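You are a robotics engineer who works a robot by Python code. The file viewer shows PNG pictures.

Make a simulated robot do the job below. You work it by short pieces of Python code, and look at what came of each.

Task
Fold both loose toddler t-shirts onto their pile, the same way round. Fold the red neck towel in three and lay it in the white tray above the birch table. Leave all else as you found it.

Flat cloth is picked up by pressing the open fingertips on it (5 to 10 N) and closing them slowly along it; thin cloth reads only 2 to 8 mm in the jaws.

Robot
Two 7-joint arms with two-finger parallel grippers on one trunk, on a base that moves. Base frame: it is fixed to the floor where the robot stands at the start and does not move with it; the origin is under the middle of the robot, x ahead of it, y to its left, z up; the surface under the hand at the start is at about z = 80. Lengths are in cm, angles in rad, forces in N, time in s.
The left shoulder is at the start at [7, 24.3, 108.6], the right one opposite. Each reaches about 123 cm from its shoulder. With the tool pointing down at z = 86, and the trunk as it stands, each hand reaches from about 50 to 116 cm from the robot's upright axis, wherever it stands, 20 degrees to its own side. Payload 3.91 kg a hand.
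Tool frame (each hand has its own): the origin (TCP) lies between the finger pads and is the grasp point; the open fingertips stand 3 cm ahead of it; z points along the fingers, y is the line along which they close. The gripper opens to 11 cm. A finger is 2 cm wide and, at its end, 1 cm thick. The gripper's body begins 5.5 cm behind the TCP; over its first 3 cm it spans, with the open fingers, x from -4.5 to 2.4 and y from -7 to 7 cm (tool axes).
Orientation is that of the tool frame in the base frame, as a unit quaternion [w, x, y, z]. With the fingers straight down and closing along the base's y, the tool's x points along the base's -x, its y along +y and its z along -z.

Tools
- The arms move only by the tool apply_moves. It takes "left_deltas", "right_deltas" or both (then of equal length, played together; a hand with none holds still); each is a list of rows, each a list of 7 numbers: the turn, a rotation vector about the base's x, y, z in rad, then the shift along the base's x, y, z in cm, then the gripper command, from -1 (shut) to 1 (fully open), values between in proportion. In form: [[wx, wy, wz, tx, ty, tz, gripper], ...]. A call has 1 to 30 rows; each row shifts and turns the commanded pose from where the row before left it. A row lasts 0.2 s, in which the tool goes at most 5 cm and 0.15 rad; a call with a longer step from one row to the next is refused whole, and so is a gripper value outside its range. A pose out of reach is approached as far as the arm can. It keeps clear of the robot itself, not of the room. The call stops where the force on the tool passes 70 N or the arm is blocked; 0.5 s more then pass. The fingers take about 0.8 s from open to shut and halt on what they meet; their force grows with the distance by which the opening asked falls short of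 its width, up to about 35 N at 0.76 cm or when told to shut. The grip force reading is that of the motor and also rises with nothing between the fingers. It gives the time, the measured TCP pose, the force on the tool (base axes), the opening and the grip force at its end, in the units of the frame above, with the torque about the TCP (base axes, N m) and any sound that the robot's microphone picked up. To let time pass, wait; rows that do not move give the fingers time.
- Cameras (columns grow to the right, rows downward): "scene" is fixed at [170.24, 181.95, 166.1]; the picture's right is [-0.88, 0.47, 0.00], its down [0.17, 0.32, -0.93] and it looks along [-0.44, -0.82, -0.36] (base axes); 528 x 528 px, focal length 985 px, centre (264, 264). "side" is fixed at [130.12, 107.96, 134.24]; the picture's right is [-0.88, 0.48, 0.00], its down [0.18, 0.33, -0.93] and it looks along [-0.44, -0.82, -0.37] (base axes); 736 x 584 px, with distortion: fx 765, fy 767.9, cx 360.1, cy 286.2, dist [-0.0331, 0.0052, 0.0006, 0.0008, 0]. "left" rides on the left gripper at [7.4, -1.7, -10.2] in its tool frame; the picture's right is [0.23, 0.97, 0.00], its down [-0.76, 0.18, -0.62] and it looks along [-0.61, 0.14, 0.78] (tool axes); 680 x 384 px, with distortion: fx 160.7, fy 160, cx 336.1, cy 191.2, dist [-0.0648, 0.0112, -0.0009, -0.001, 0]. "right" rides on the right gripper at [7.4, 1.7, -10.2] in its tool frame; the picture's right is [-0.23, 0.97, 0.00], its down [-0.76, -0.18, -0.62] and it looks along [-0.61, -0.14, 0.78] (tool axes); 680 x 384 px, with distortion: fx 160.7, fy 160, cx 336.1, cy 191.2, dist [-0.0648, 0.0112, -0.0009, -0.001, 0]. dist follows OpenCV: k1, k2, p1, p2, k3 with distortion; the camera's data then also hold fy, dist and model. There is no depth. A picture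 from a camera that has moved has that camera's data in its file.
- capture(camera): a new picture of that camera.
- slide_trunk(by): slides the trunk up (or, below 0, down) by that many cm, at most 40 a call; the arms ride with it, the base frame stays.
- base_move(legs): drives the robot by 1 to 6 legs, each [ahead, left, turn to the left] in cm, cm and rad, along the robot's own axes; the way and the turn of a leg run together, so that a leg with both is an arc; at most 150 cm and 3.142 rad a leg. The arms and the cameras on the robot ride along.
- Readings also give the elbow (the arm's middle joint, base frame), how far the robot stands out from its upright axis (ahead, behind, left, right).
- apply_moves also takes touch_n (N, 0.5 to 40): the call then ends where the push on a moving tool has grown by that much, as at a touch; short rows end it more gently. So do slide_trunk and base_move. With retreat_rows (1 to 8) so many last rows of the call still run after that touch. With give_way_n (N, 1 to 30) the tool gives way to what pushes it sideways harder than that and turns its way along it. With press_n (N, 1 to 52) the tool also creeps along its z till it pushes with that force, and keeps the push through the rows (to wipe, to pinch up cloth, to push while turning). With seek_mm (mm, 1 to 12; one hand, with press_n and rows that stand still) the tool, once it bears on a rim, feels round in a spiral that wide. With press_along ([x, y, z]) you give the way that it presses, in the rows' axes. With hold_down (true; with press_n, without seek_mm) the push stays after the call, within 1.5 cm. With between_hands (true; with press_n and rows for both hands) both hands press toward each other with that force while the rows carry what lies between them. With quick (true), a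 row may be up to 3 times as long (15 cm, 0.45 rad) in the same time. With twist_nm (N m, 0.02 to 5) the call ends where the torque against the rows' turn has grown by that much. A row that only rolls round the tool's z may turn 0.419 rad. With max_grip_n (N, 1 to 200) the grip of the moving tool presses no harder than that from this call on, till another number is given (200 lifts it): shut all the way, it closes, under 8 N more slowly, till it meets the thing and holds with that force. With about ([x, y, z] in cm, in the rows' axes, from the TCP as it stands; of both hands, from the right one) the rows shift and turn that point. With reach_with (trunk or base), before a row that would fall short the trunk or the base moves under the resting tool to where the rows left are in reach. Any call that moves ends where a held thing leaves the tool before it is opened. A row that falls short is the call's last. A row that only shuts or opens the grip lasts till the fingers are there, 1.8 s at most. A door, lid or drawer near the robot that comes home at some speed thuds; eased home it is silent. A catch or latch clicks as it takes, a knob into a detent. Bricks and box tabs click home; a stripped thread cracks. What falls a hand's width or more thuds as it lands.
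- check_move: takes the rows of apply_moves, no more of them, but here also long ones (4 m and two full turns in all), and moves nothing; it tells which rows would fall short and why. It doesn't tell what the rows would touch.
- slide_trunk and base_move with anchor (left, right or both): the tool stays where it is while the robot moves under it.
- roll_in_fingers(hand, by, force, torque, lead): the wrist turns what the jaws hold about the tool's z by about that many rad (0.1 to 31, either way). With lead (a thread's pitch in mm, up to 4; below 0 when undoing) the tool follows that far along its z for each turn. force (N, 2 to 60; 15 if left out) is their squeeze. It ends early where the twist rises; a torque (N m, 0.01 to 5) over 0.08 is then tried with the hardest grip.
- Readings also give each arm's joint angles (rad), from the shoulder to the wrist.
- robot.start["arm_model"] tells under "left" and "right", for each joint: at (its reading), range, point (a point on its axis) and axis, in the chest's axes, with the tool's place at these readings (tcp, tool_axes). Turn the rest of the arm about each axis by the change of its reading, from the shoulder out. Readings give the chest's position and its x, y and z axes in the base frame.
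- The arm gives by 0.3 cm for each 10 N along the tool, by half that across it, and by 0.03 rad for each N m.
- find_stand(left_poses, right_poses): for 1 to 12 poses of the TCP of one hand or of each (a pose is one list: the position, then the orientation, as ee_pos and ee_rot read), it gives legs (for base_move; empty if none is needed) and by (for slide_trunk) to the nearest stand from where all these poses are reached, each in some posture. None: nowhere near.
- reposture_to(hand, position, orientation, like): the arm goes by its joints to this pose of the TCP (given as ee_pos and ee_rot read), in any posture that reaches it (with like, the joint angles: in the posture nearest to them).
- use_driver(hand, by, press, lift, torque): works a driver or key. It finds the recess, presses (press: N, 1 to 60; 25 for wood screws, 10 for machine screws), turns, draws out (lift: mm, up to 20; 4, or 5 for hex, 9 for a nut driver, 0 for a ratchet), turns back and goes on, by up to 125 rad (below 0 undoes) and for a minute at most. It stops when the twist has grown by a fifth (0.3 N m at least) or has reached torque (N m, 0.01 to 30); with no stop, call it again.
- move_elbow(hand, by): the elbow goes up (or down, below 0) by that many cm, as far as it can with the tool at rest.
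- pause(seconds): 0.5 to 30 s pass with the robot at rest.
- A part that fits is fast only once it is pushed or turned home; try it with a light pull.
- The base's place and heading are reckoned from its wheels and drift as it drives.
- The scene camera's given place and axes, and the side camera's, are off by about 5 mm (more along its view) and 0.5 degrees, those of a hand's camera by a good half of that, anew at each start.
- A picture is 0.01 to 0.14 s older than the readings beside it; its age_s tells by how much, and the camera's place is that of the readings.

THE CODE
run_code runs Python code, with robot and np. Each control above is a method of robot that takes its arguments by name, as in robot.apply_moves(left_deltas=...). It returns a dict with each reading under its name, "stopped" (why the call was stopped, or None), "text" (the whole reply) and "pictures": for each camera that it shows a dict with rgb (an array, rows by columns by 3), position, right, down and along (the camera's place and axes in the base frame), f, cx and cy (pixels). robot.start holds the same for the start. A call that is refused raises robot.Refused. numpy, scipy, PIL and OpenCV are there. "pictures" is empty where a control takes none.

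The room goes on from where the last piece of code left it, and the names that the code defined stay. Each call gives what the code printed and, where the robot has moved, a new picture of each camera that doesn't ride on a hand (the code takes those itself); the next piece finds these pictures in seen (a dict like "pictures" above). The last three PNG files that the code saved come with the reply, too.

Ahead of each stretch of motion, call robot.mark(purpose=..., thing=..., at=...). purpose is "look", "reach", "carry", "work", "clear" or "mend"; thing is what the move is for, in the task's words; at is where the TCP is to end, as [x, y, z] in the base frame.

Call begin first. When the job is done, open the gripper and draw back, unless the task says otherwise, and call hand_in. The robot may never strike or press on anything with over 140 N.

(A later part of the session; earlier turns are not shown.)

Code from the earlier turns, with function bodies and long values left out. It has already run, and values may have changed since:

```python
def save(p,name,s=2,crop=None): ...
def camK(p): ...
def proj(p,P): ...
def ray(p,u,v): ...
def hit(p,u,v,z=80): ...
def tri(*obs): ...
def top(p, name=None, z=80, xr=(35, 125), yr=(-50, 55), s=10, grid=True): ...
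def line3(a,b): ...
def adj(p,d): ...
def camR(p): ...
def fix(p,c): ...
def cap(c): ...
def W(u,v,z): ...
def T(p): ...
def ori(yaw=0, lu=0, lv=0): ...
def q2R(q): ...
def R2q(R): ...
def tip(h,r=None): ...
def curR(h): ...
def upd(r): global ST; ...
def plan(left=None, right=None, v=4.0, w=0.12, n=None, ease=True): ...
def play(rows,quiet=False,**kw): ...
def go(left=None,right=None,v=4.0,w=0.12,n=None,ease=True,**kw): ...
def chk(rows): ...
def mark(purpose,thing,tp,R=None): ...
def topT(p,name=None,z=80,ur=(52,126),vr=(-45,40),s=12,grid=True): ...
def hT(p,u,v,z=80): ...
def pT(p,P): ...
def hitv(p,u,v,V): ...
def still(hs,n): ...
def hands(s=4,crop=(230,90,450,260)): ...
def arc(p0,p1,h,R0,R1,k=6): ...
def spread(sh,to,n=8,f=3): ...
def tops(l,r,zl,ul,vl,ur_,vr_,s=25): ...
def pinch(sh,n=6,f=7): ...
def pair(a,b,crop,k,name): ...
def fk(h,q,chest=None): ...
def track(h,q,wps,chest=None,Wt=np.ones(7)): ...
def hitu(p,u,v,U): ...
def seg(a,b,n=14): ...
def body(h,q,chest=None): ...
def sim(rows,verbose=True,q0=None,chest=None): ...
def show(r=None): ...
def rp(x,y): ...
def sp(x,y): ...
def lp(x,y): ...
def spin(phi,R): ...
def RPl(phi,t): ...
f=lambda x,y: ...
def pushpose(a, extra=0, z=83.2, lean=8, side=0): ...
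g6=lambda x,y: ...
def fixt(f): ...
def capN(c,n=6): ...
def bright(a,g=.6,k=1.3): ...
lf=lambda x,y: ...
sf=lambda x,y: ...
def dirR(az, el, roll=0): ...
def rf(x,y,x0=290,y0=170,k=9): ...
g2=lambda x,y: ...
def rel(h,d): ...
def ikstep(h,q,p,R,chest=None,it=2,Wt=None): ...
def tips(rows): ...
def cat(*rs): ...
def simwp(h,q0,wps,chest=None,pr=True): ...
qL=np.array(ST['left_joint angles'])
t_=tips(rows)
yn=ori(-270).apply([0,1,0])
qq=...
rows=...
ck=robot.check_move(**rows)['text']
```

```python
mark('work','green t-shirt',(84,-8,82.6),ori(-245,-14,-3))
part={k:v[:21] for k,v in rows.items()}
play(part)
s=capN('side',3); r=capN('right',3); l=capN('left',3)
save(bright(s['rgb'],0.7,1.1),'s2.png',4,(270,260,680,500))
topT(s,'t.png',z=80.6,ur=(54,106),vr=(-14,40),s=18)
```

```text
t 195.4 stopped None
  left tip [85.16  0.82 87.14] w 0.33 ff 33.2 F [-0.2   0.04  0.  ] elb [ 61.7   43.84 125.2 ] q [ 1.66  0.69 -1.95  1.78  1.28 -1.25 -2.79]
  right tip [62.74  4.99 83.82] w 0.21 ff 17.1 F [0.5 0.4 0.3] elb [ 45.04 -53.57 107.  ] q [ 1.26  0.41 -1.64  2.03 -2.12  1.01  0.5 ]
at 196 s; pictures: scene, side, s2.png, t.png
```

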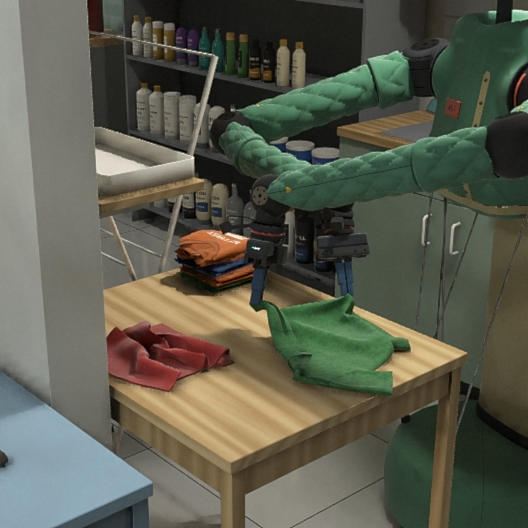

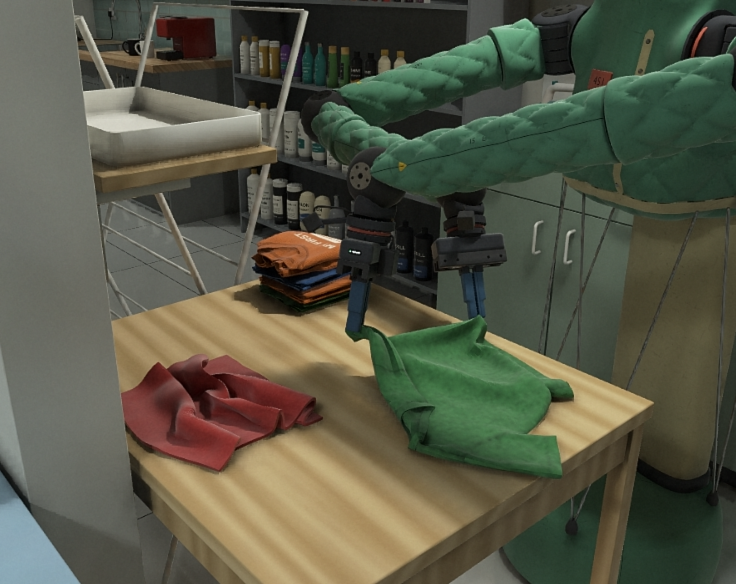

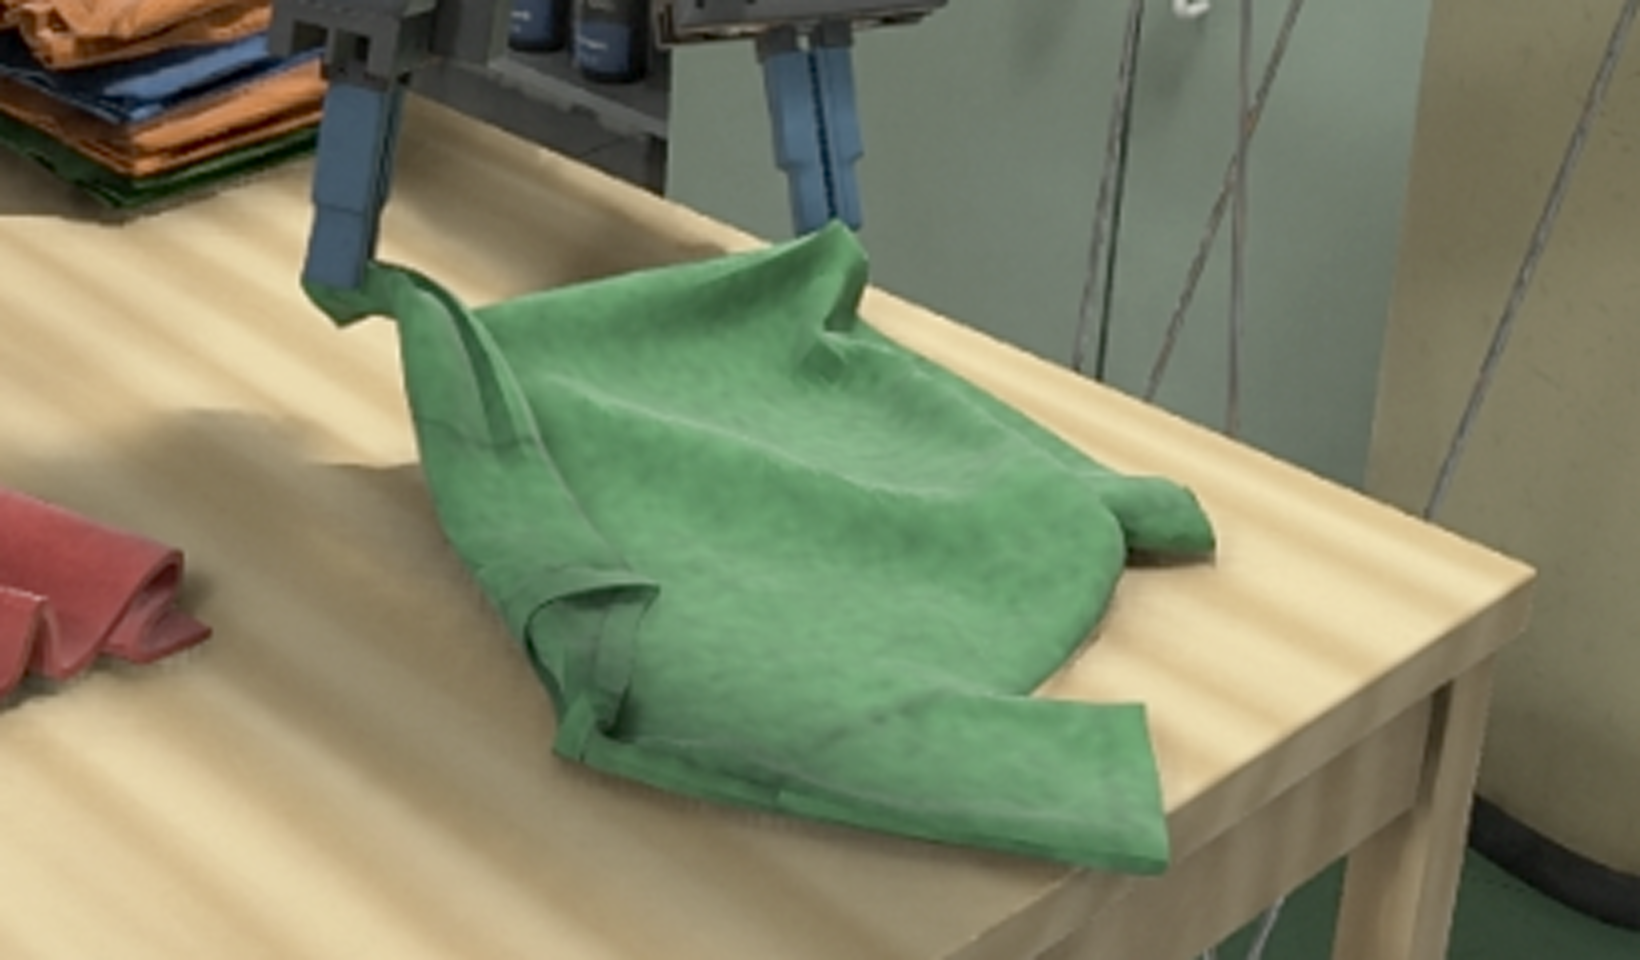

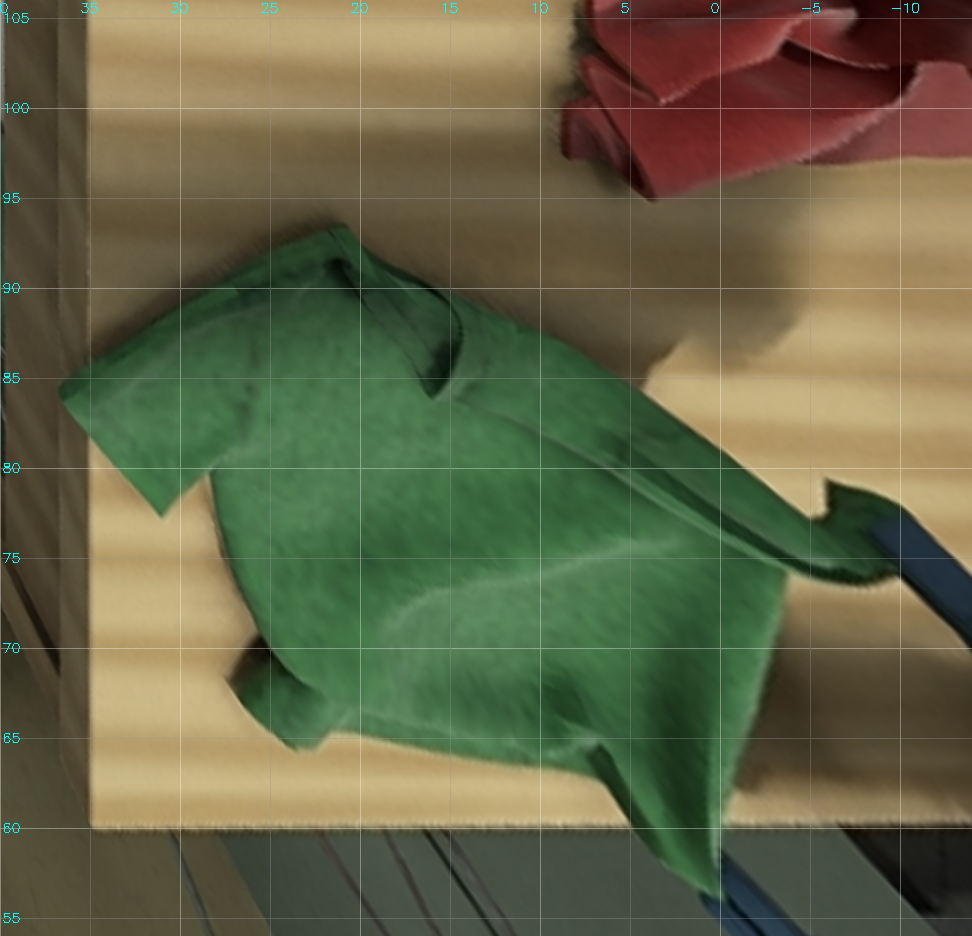

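```python
s=capN('side',6)
save(bright(s['rgb'],0.65,1.15),'s2.png',8,(340,305,585,485))
a=np.concatenate([bright(r['rgb'],0.7,1.1),bright(l['rgb'],0.7,1.1)],0)
save(a,'h.png',2.5)
```

```text
at 196 s; pictures: s2.png, h.png
```

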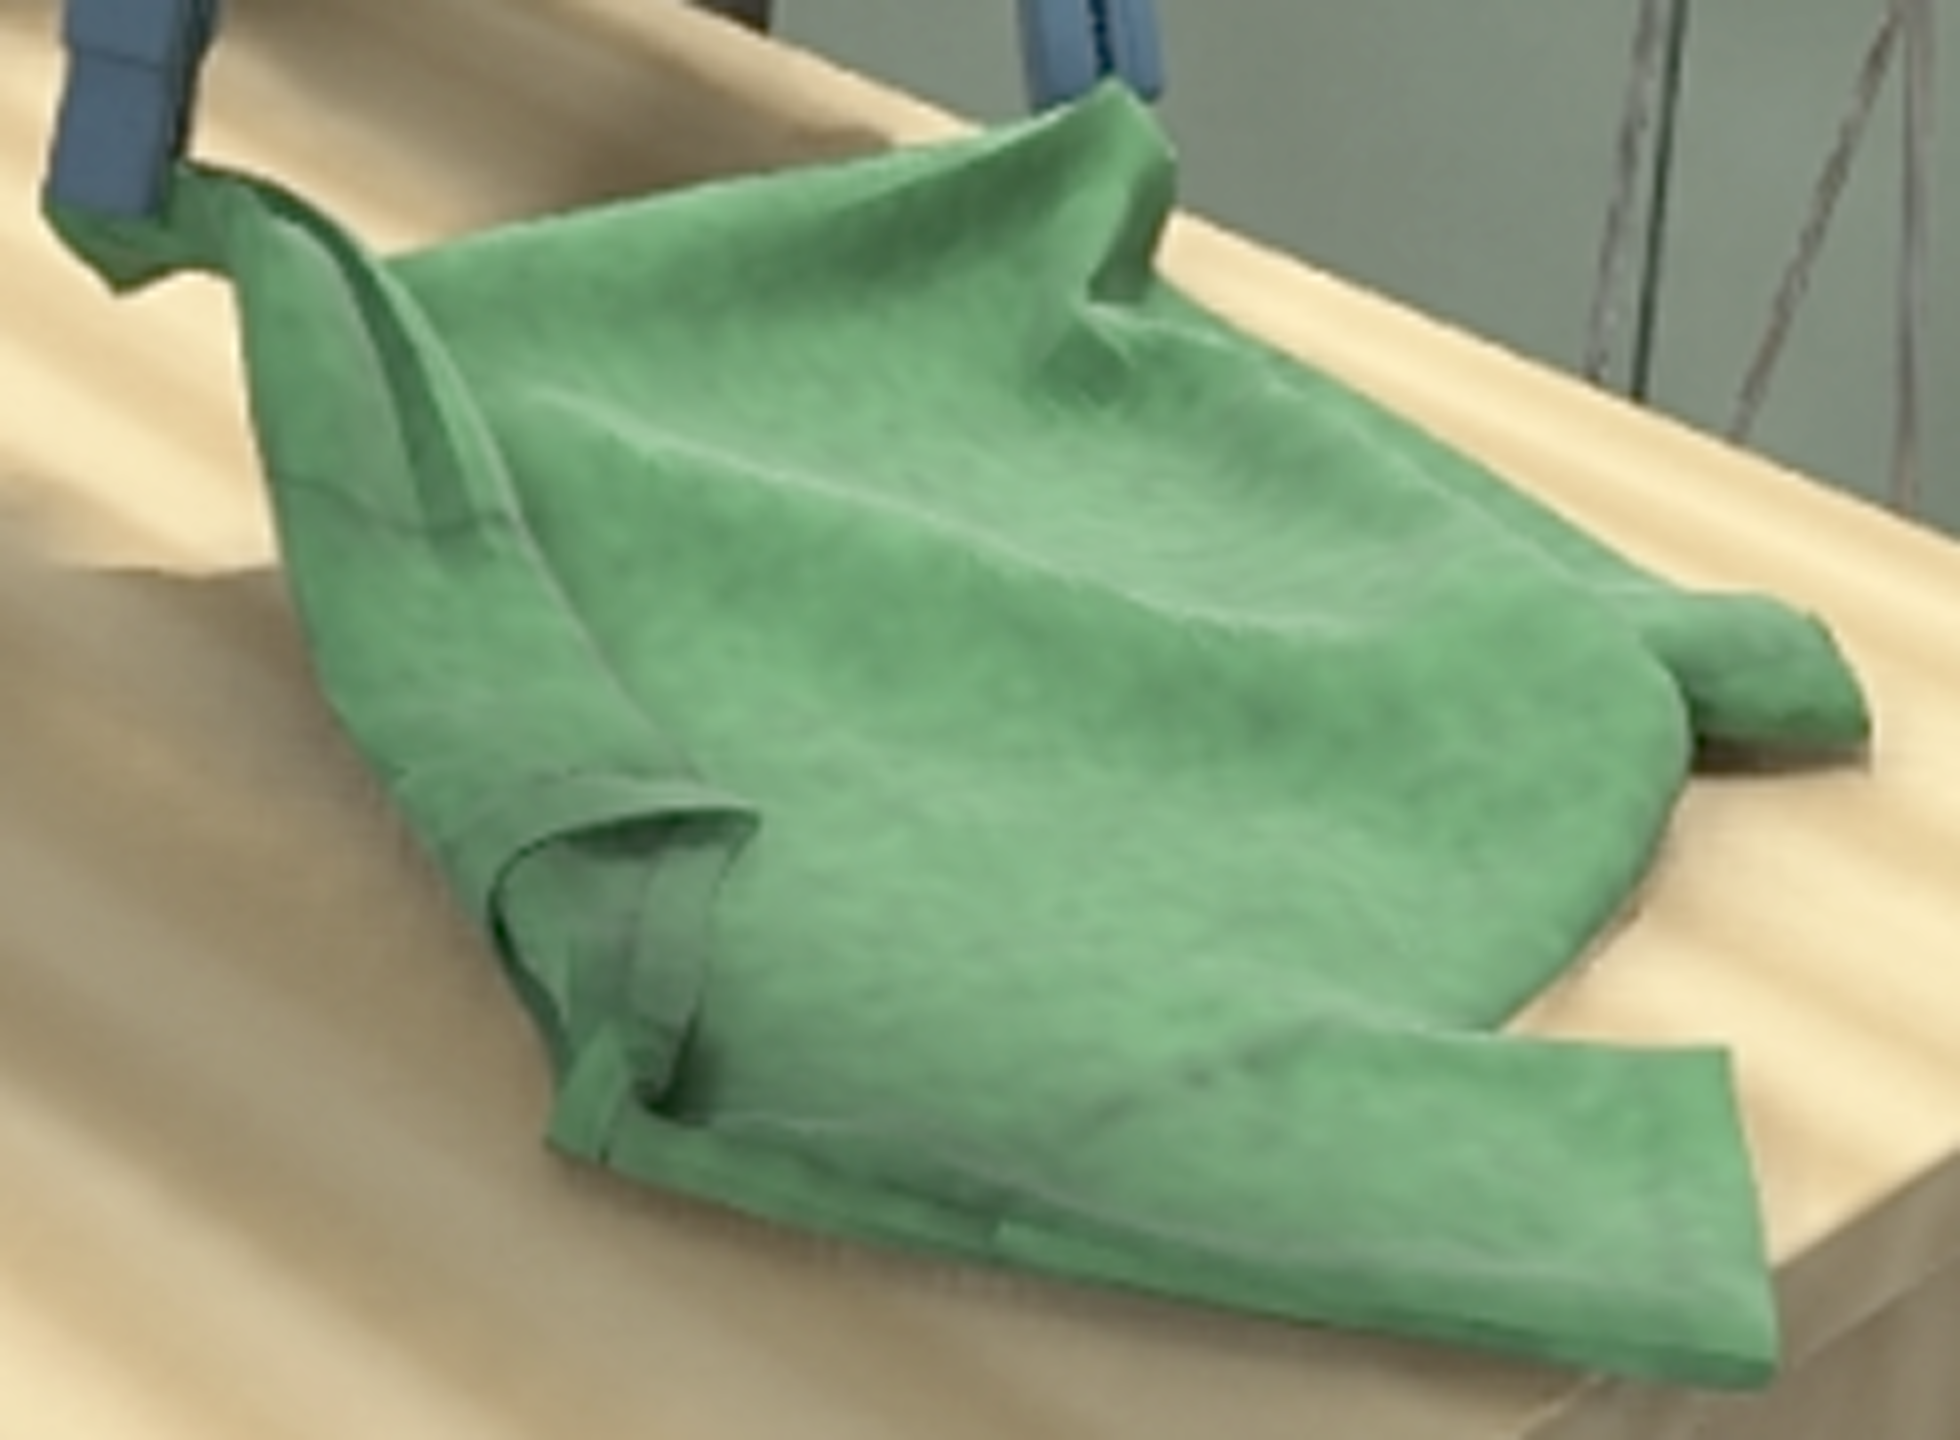

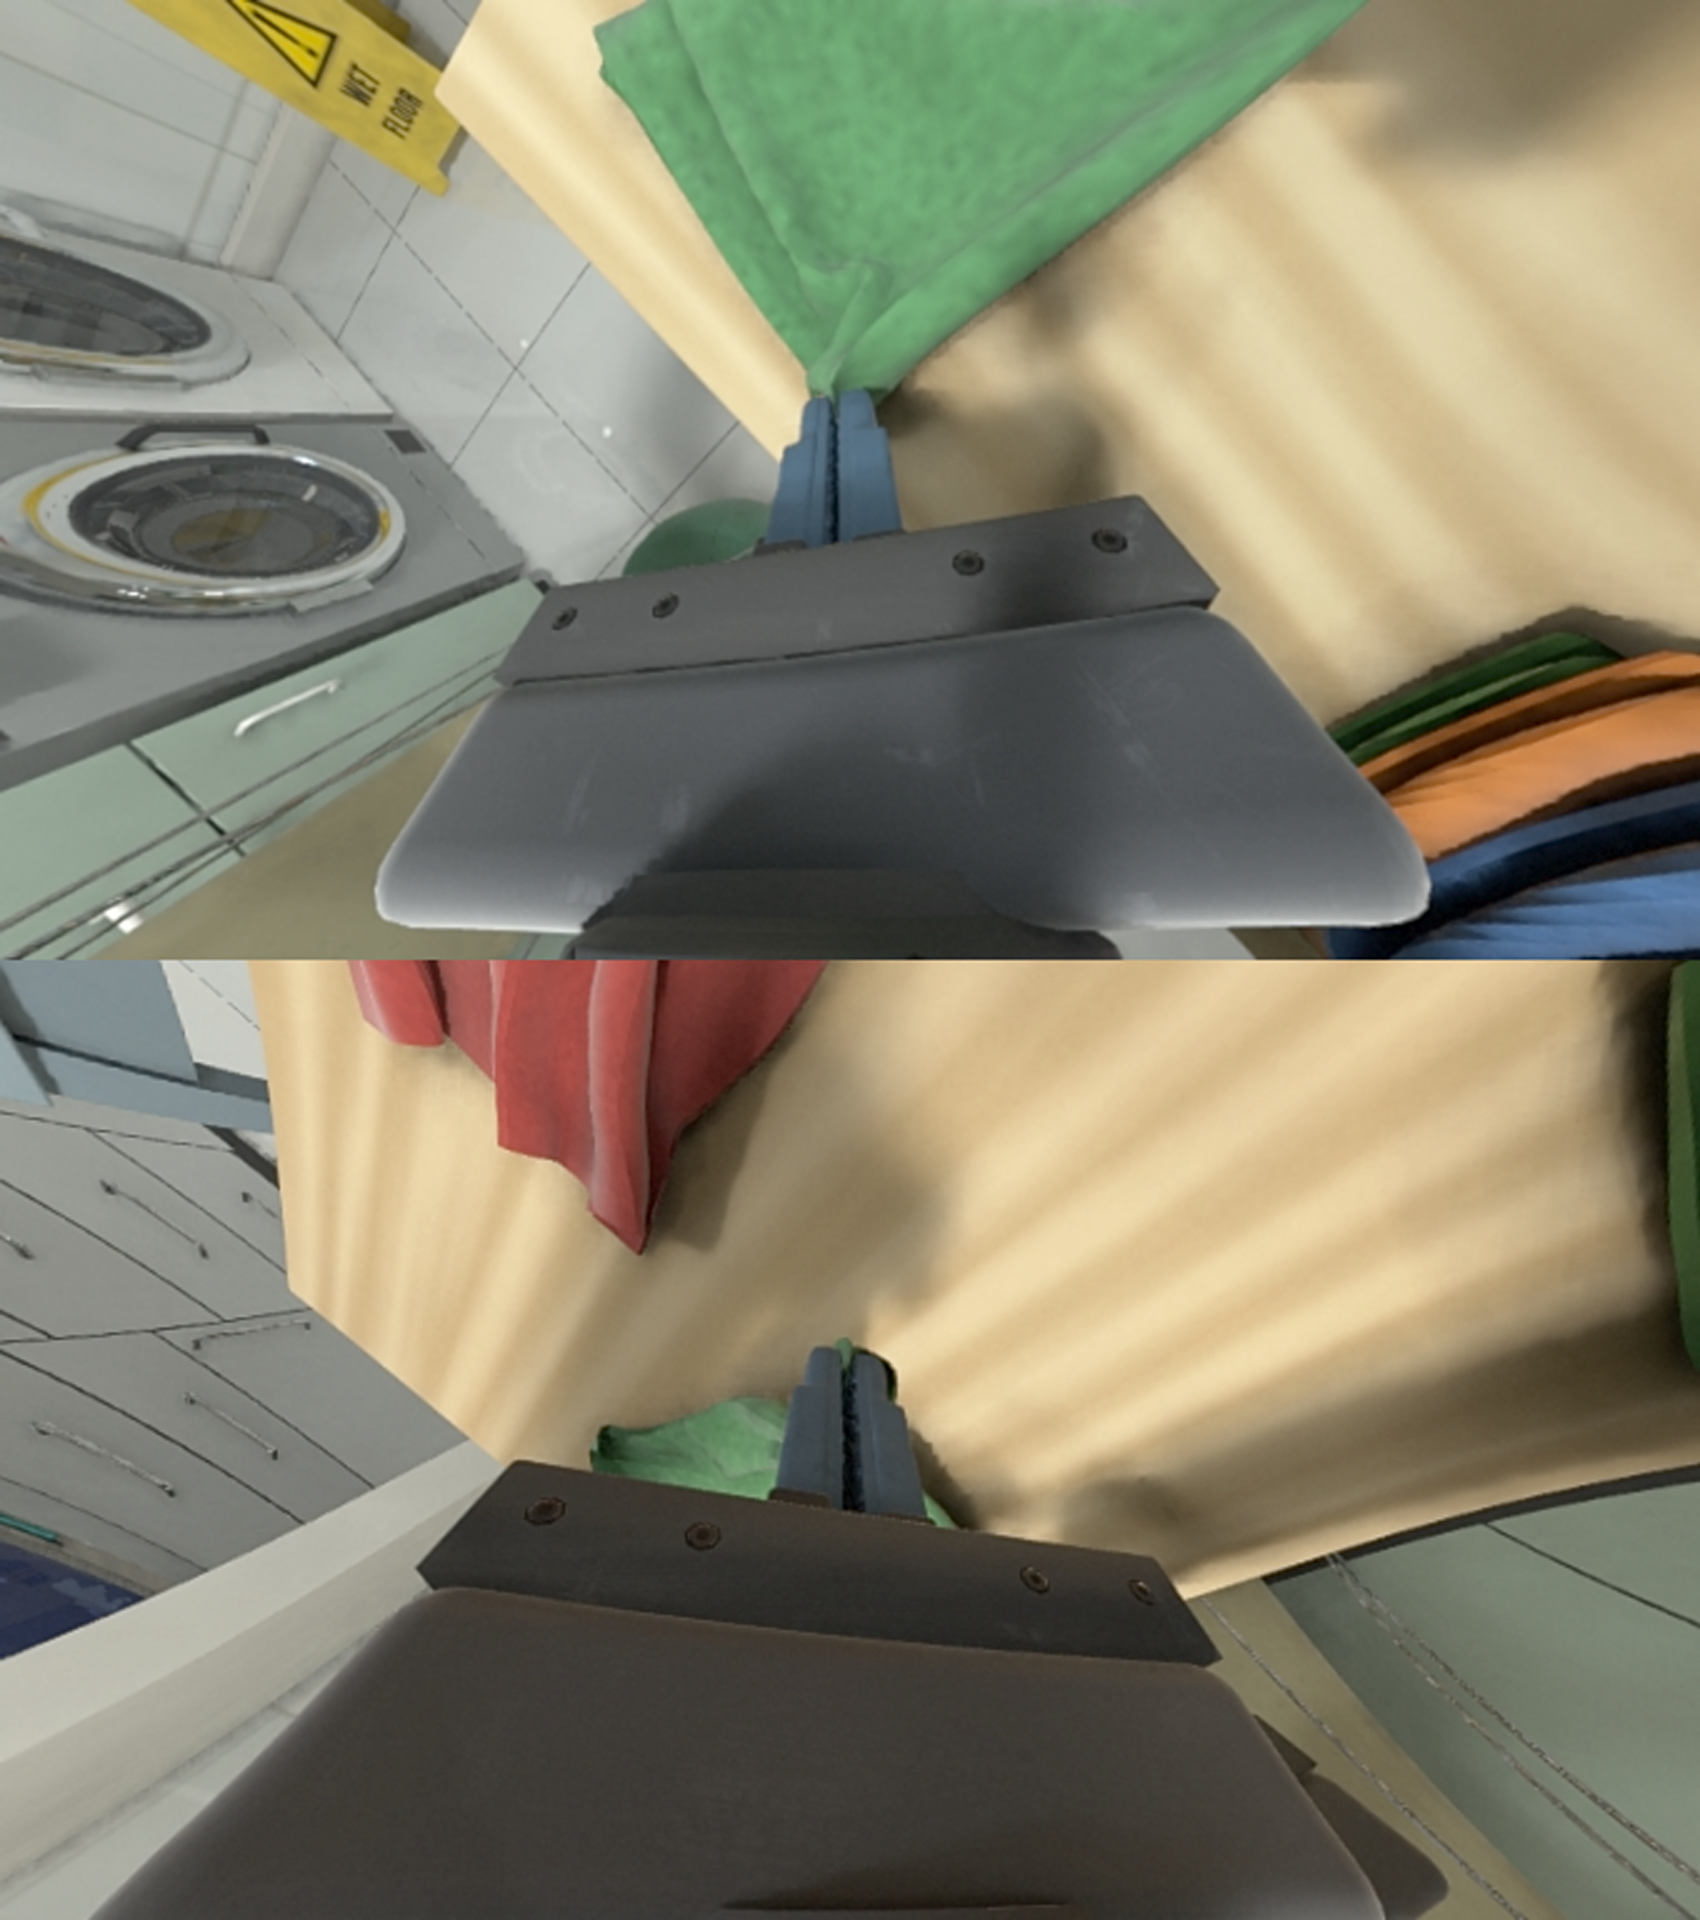

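```python
rows=plan(left=[((84.8,-4,84),ori(-243,-13,-3),None),((84.8,-6.5,81.6),ori(-245,-10,-2),None)],
          right=[((62.6,1.5,82.3),ori(-124,-13,-22),None),((62.6,-0.6,81.2),ori(-124,-10,-14),None)],v=2.2,w=0.12)
sim(rows); play(rows)
mark('clear','green t-shirt sleeve',(84,-5,89),ori(-225,-10,0))
pre={'left_deltas':[[0,0,0,0,0,0.15,2.2/5.5-1]]*3}
play(pre,quiet=True)
go(left=[((84.3,-6.5,85),None,2.2),((83,-2,89),ori(-222,-8,3),2.2)],v=3)
s=capN('side',4); l=capN('left',4)
save(bright(s['rgb'],0.65,1.15),'s2.png',6,(280,290,580,480))
topT(s,'t.png',z=80.6,ur=(54,106),vr=(-16,38),s=18)
save(bright(l['rgb'],0.7,1.1),'h.png',2.5)
```

```text
6 rows; tight: {'left joint': (0.11, 5, 7)}
    left elbow [ 64.58  36.95 121.66] [ 1.58  0.56 -1.93  1.65  1.35 -1.2  -2.89]
    right elbow [ 46.07 -53.97 109.85] [ 1.33  0.41 -1.71  2.   -2.02  1.18  0.46]
t 197.4 stopped None
  left tip [84.77 -6.48 81.67] w 0.33 ff 33.3 F [-0.17  0.14  0.1 ] elb [ 64.2   37.14 121.8 ] q [ 1.58  0.56 -1.93  1.65  1.35 -1.2  -2.9 ]
  right tip [62.53 -0.58 81.24] w 0.21 ff 16.2 F [ 0.49 -0.11  0.2 ] elb [ 45.68 -53.91 109.8 ] q [ 1.32  0.41 -1.71  2.   -2.03  1.19  0.46]
t 200.7 stopped None
  left tip [82.96 -2.   89.04] w 2.22 ff 0.0 F [ 0.03 -0.31 -0.3 ] elb [ 61.52  44.39 124.3 ] q [ 1.63  0.71 -1.86  1.78  1.42 -1.23 -2.55]
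  right tip [62.6  -0.64 81.22] w 0.21 ff 17.4 F [-0.1   0.02  0.6 ] elb [ 45.68 -53.91 109.9 ] q [ 1.33  0.41 -1.71  2.   -2.03  1.18  0.46]
at 201 s; pictures: scene, side, s2.png, t.png, h.png
```

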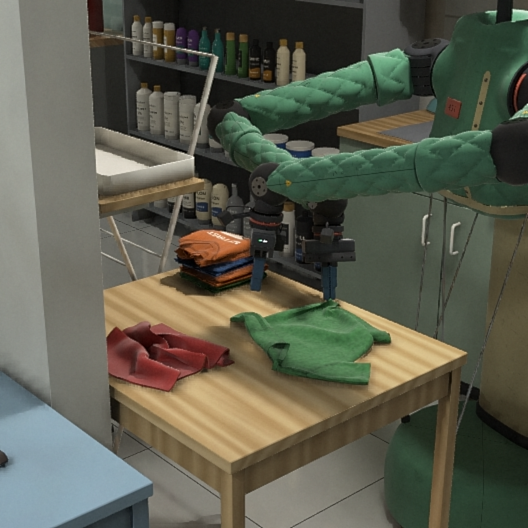

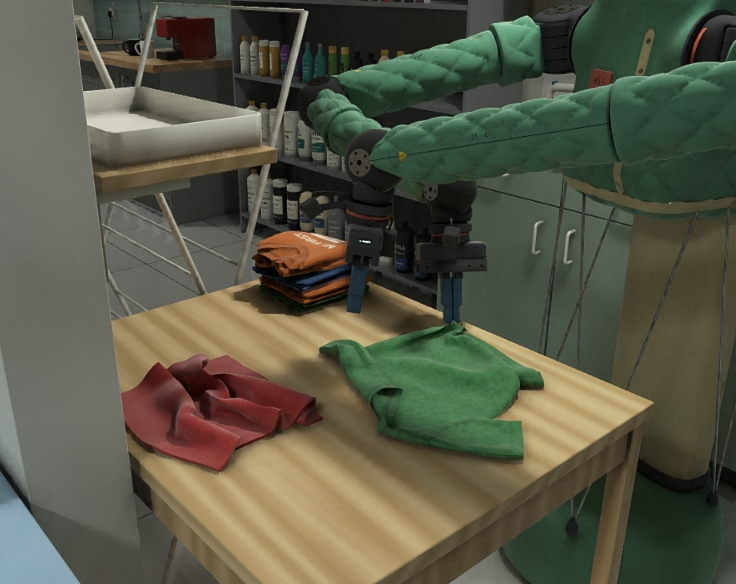

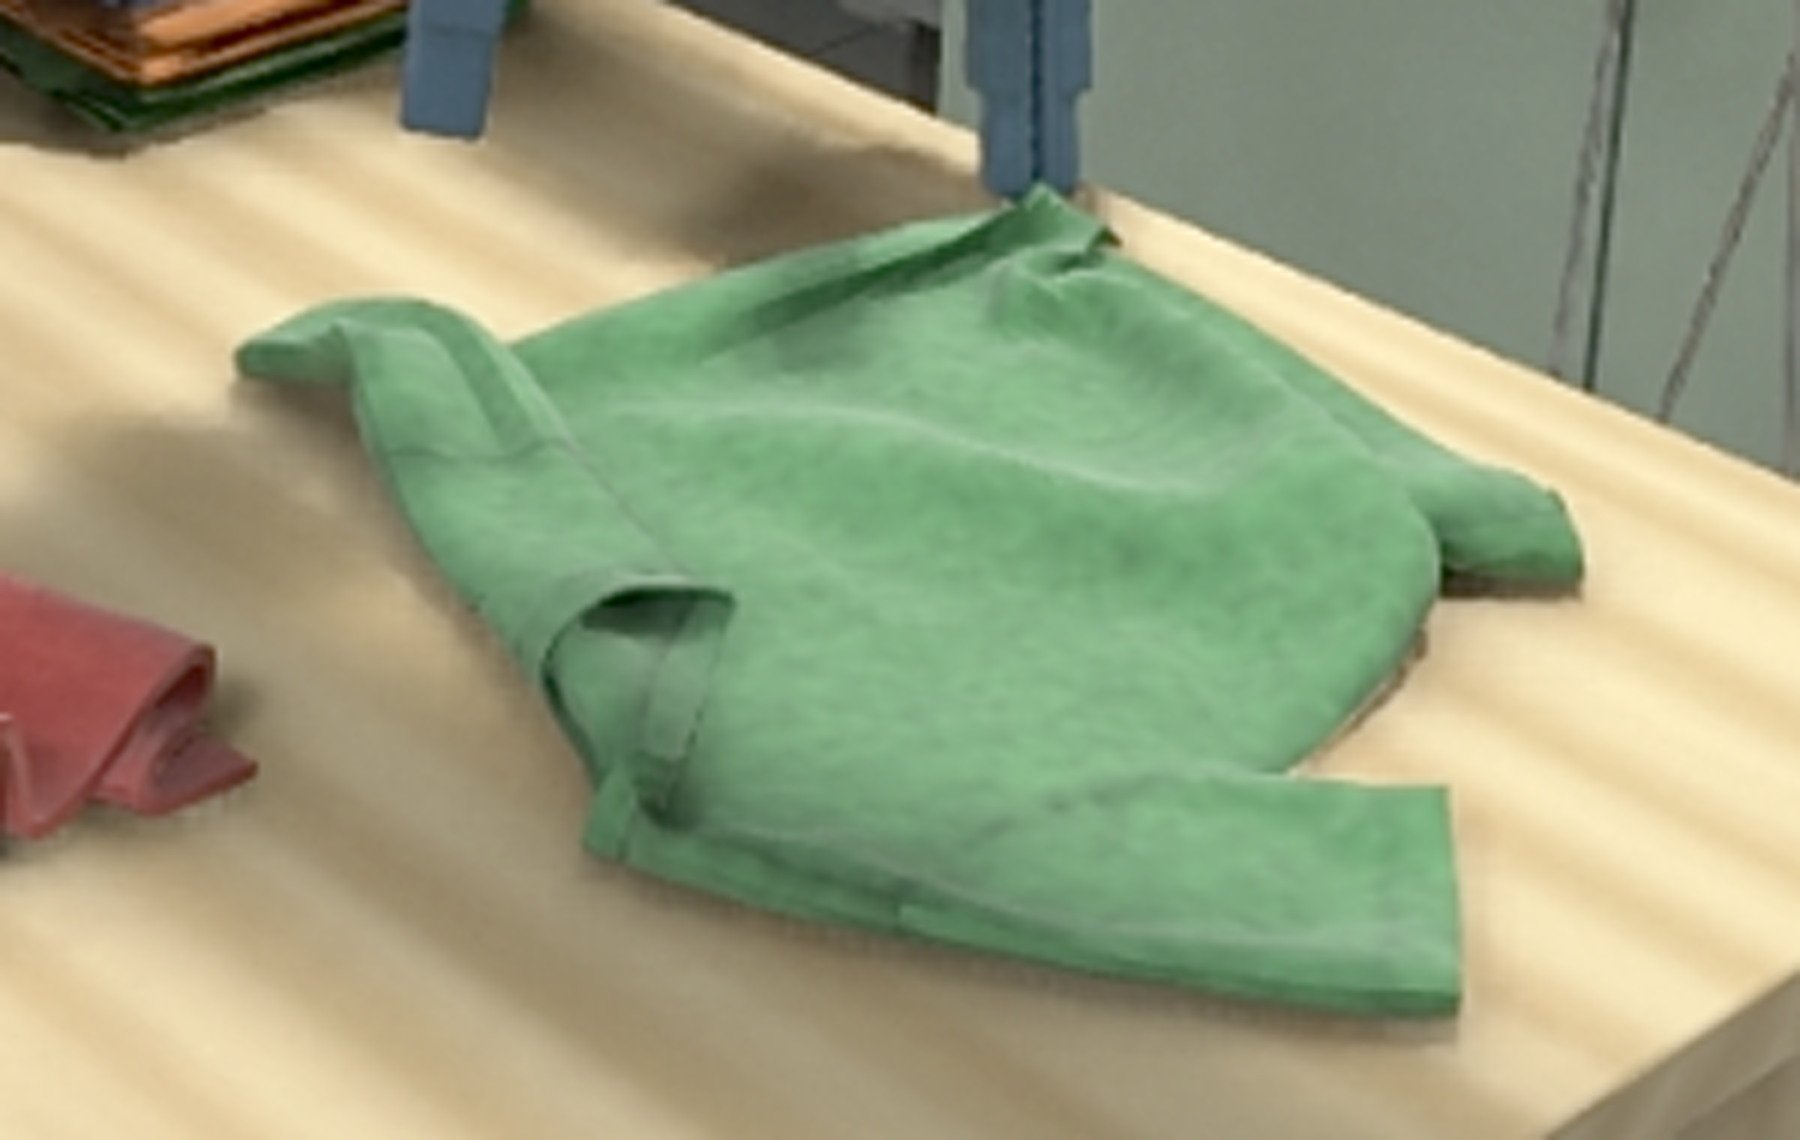

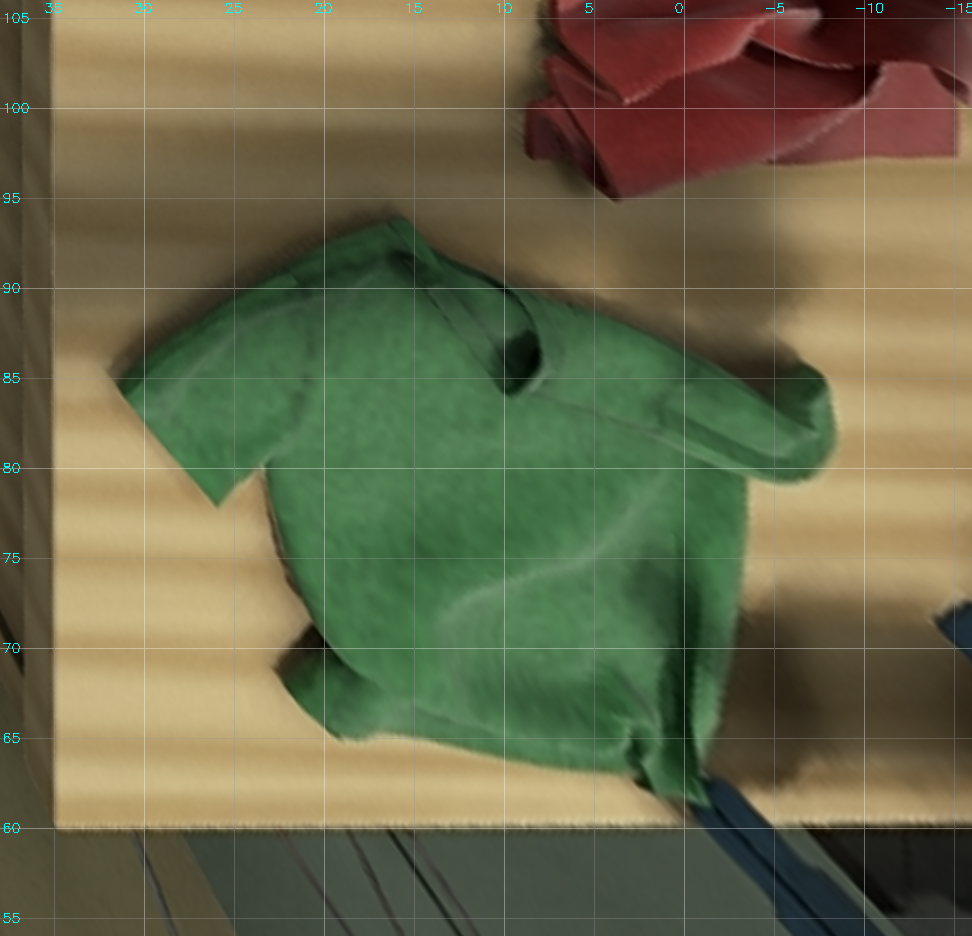

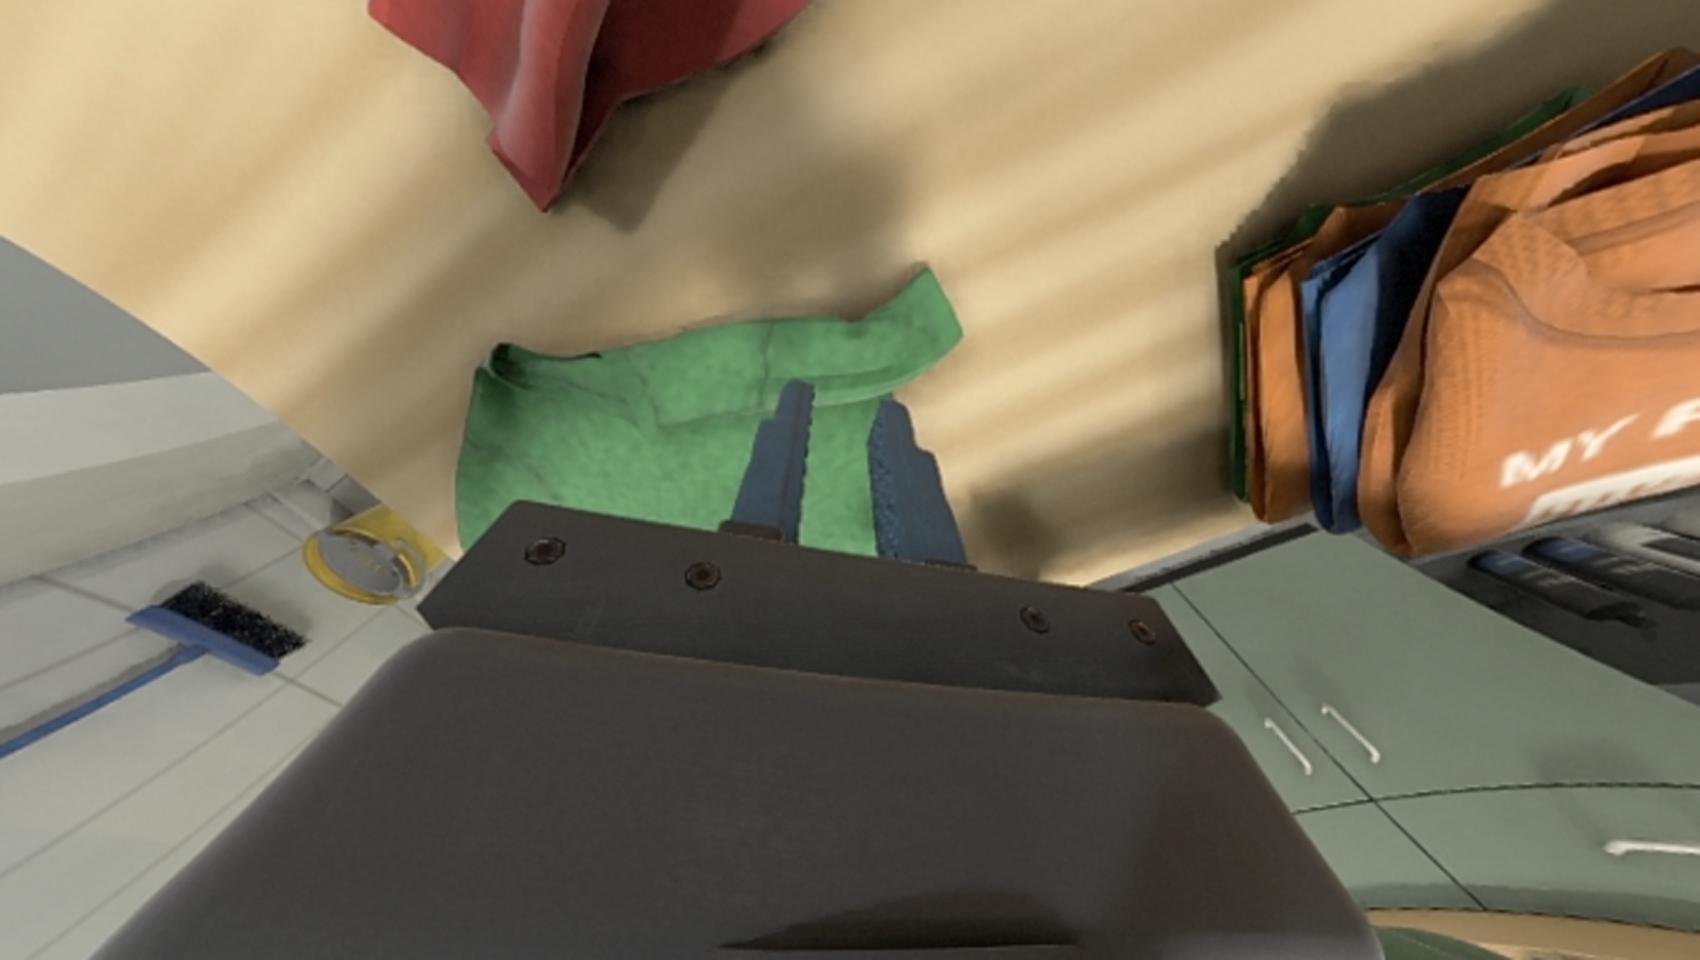

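```python
for nm,a,b in [('neck',(402.5,389.5),(264,170.8)),('shoulder',(373.3,362.8),(306,163)),('cuff a',(320,349.5),(371,107)),('Lneck',(377.5,431),(199,138)),('hinge@seam',(344.5,366),(308,128))]:
    X,e=tri((s,*a),(l,*b));print(nm,T(X),np.round(e,2))
topT(l,'t.png',z=81.3,ur=(72,100),vr=(-12,20),s=34)
```

```text
neck [84.32  9.97 80.52] [0.27 0.27]
shoulder [82.92  2.86 81.61] [0.2 0.2]
cuff a [84.8  -7.84 80.19] [0.01 0.01]
Lneck [93.26 15.13 80.11] [0.1 0.1]
hinge@seam [86.5   0.26 81.17] [0.03 0.03]
at 201 s; pictures: t.png
```

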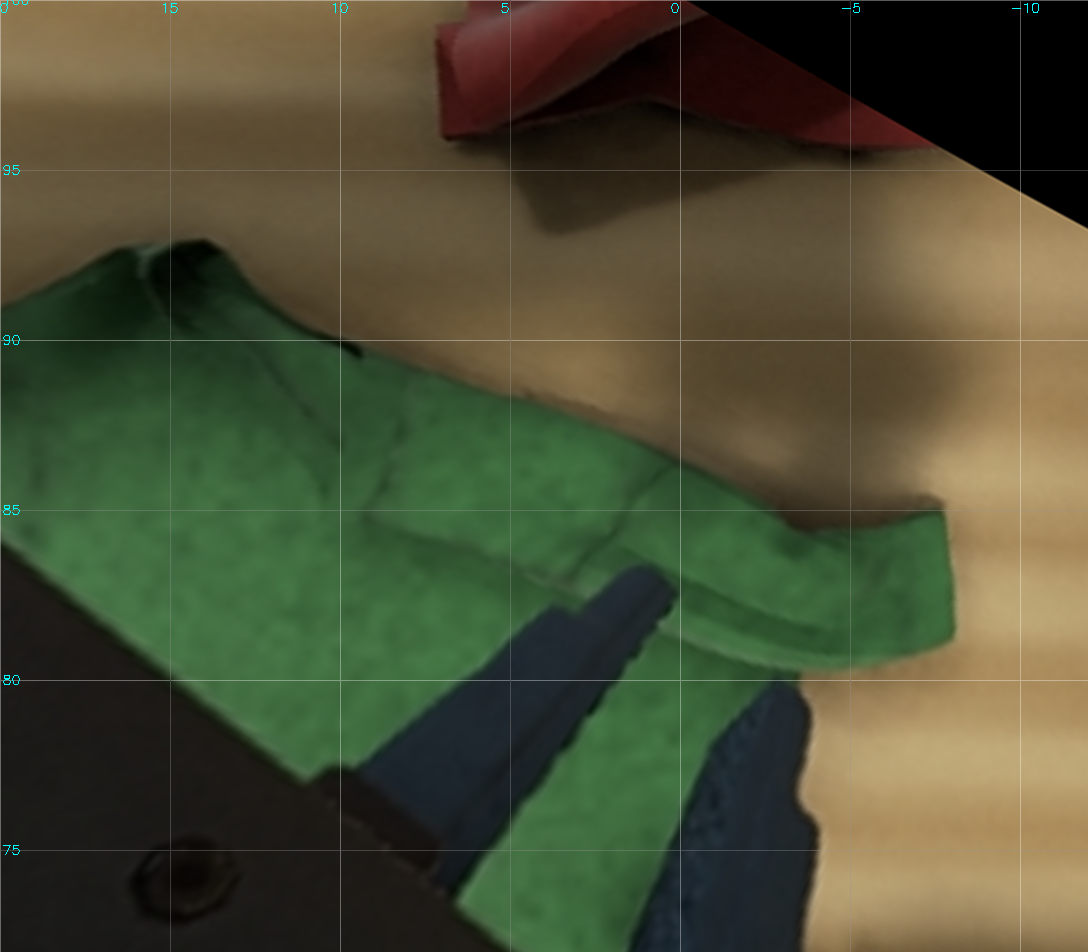

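```python
RS=ori(-197,-6,0)
rows=plan(left=[((78.2,2.2,84),RS,5.5),((78.6,2.2,80.9),RS,5.5),((85,0.1,80.8),RS,5.5),((91,-1.9,81),ori(-197,-4,2),5.5),((90.5,-1.5,86),ori(-197,-8,4),5.5)],v=2.0,w=0.12)
sim(rows)
mark('work','green t-shirt shoulder',(91,-1.9,81),RS)
play(rows)
s=capN('side',4); l=capN('left',4)
save(bright(s['rgb'],0.65,1.15),'s2.png',6,(260,290,580,480))
topT(s,'t.png',z=80.6,ur=(54,106),vr=(-16,38),s=18)
save(bright(l['rgb'],0.7,1.1),'h.png',2.5)
```

```text
16 rows; tight: {'left shelf': (5.03, 15, 'wrist'), 'arms': (3.68, 5, 'wrist/cam')}
    left elbow [ 62.83  42.12 121.53] [ 1.57  0.66 -1.83  1.58  1.45 -1.19 -2.27]
    right elbow [ 46.03 -53.95 109.77] [ 1.33  0.41 -1.71  2.   -2.03  1.18  0.46]
t 204.3 stopped None
  left tip [90.55 -1.49 85.92] w 5.52 ff 0.1 F [ 0.26  0.25 -0.3 ] elb [ 62.45  42.14 121.7 ] q [ 1.57  0.66 -1.83  1.57  1.46 -1.18 -2.27]
  right tip [62.6  -0.63 81.21] w 0.21 ff 16.9 F [ 0.11  0.49 -0.3 ] elb [ 45.77 -53.93 110.1 ] q [ 1.33  0.41 -1.71  2.   -2.03  1.18  0.46]
at 204 s; pictures: scene, side, s2.png, t.png, h.png
```

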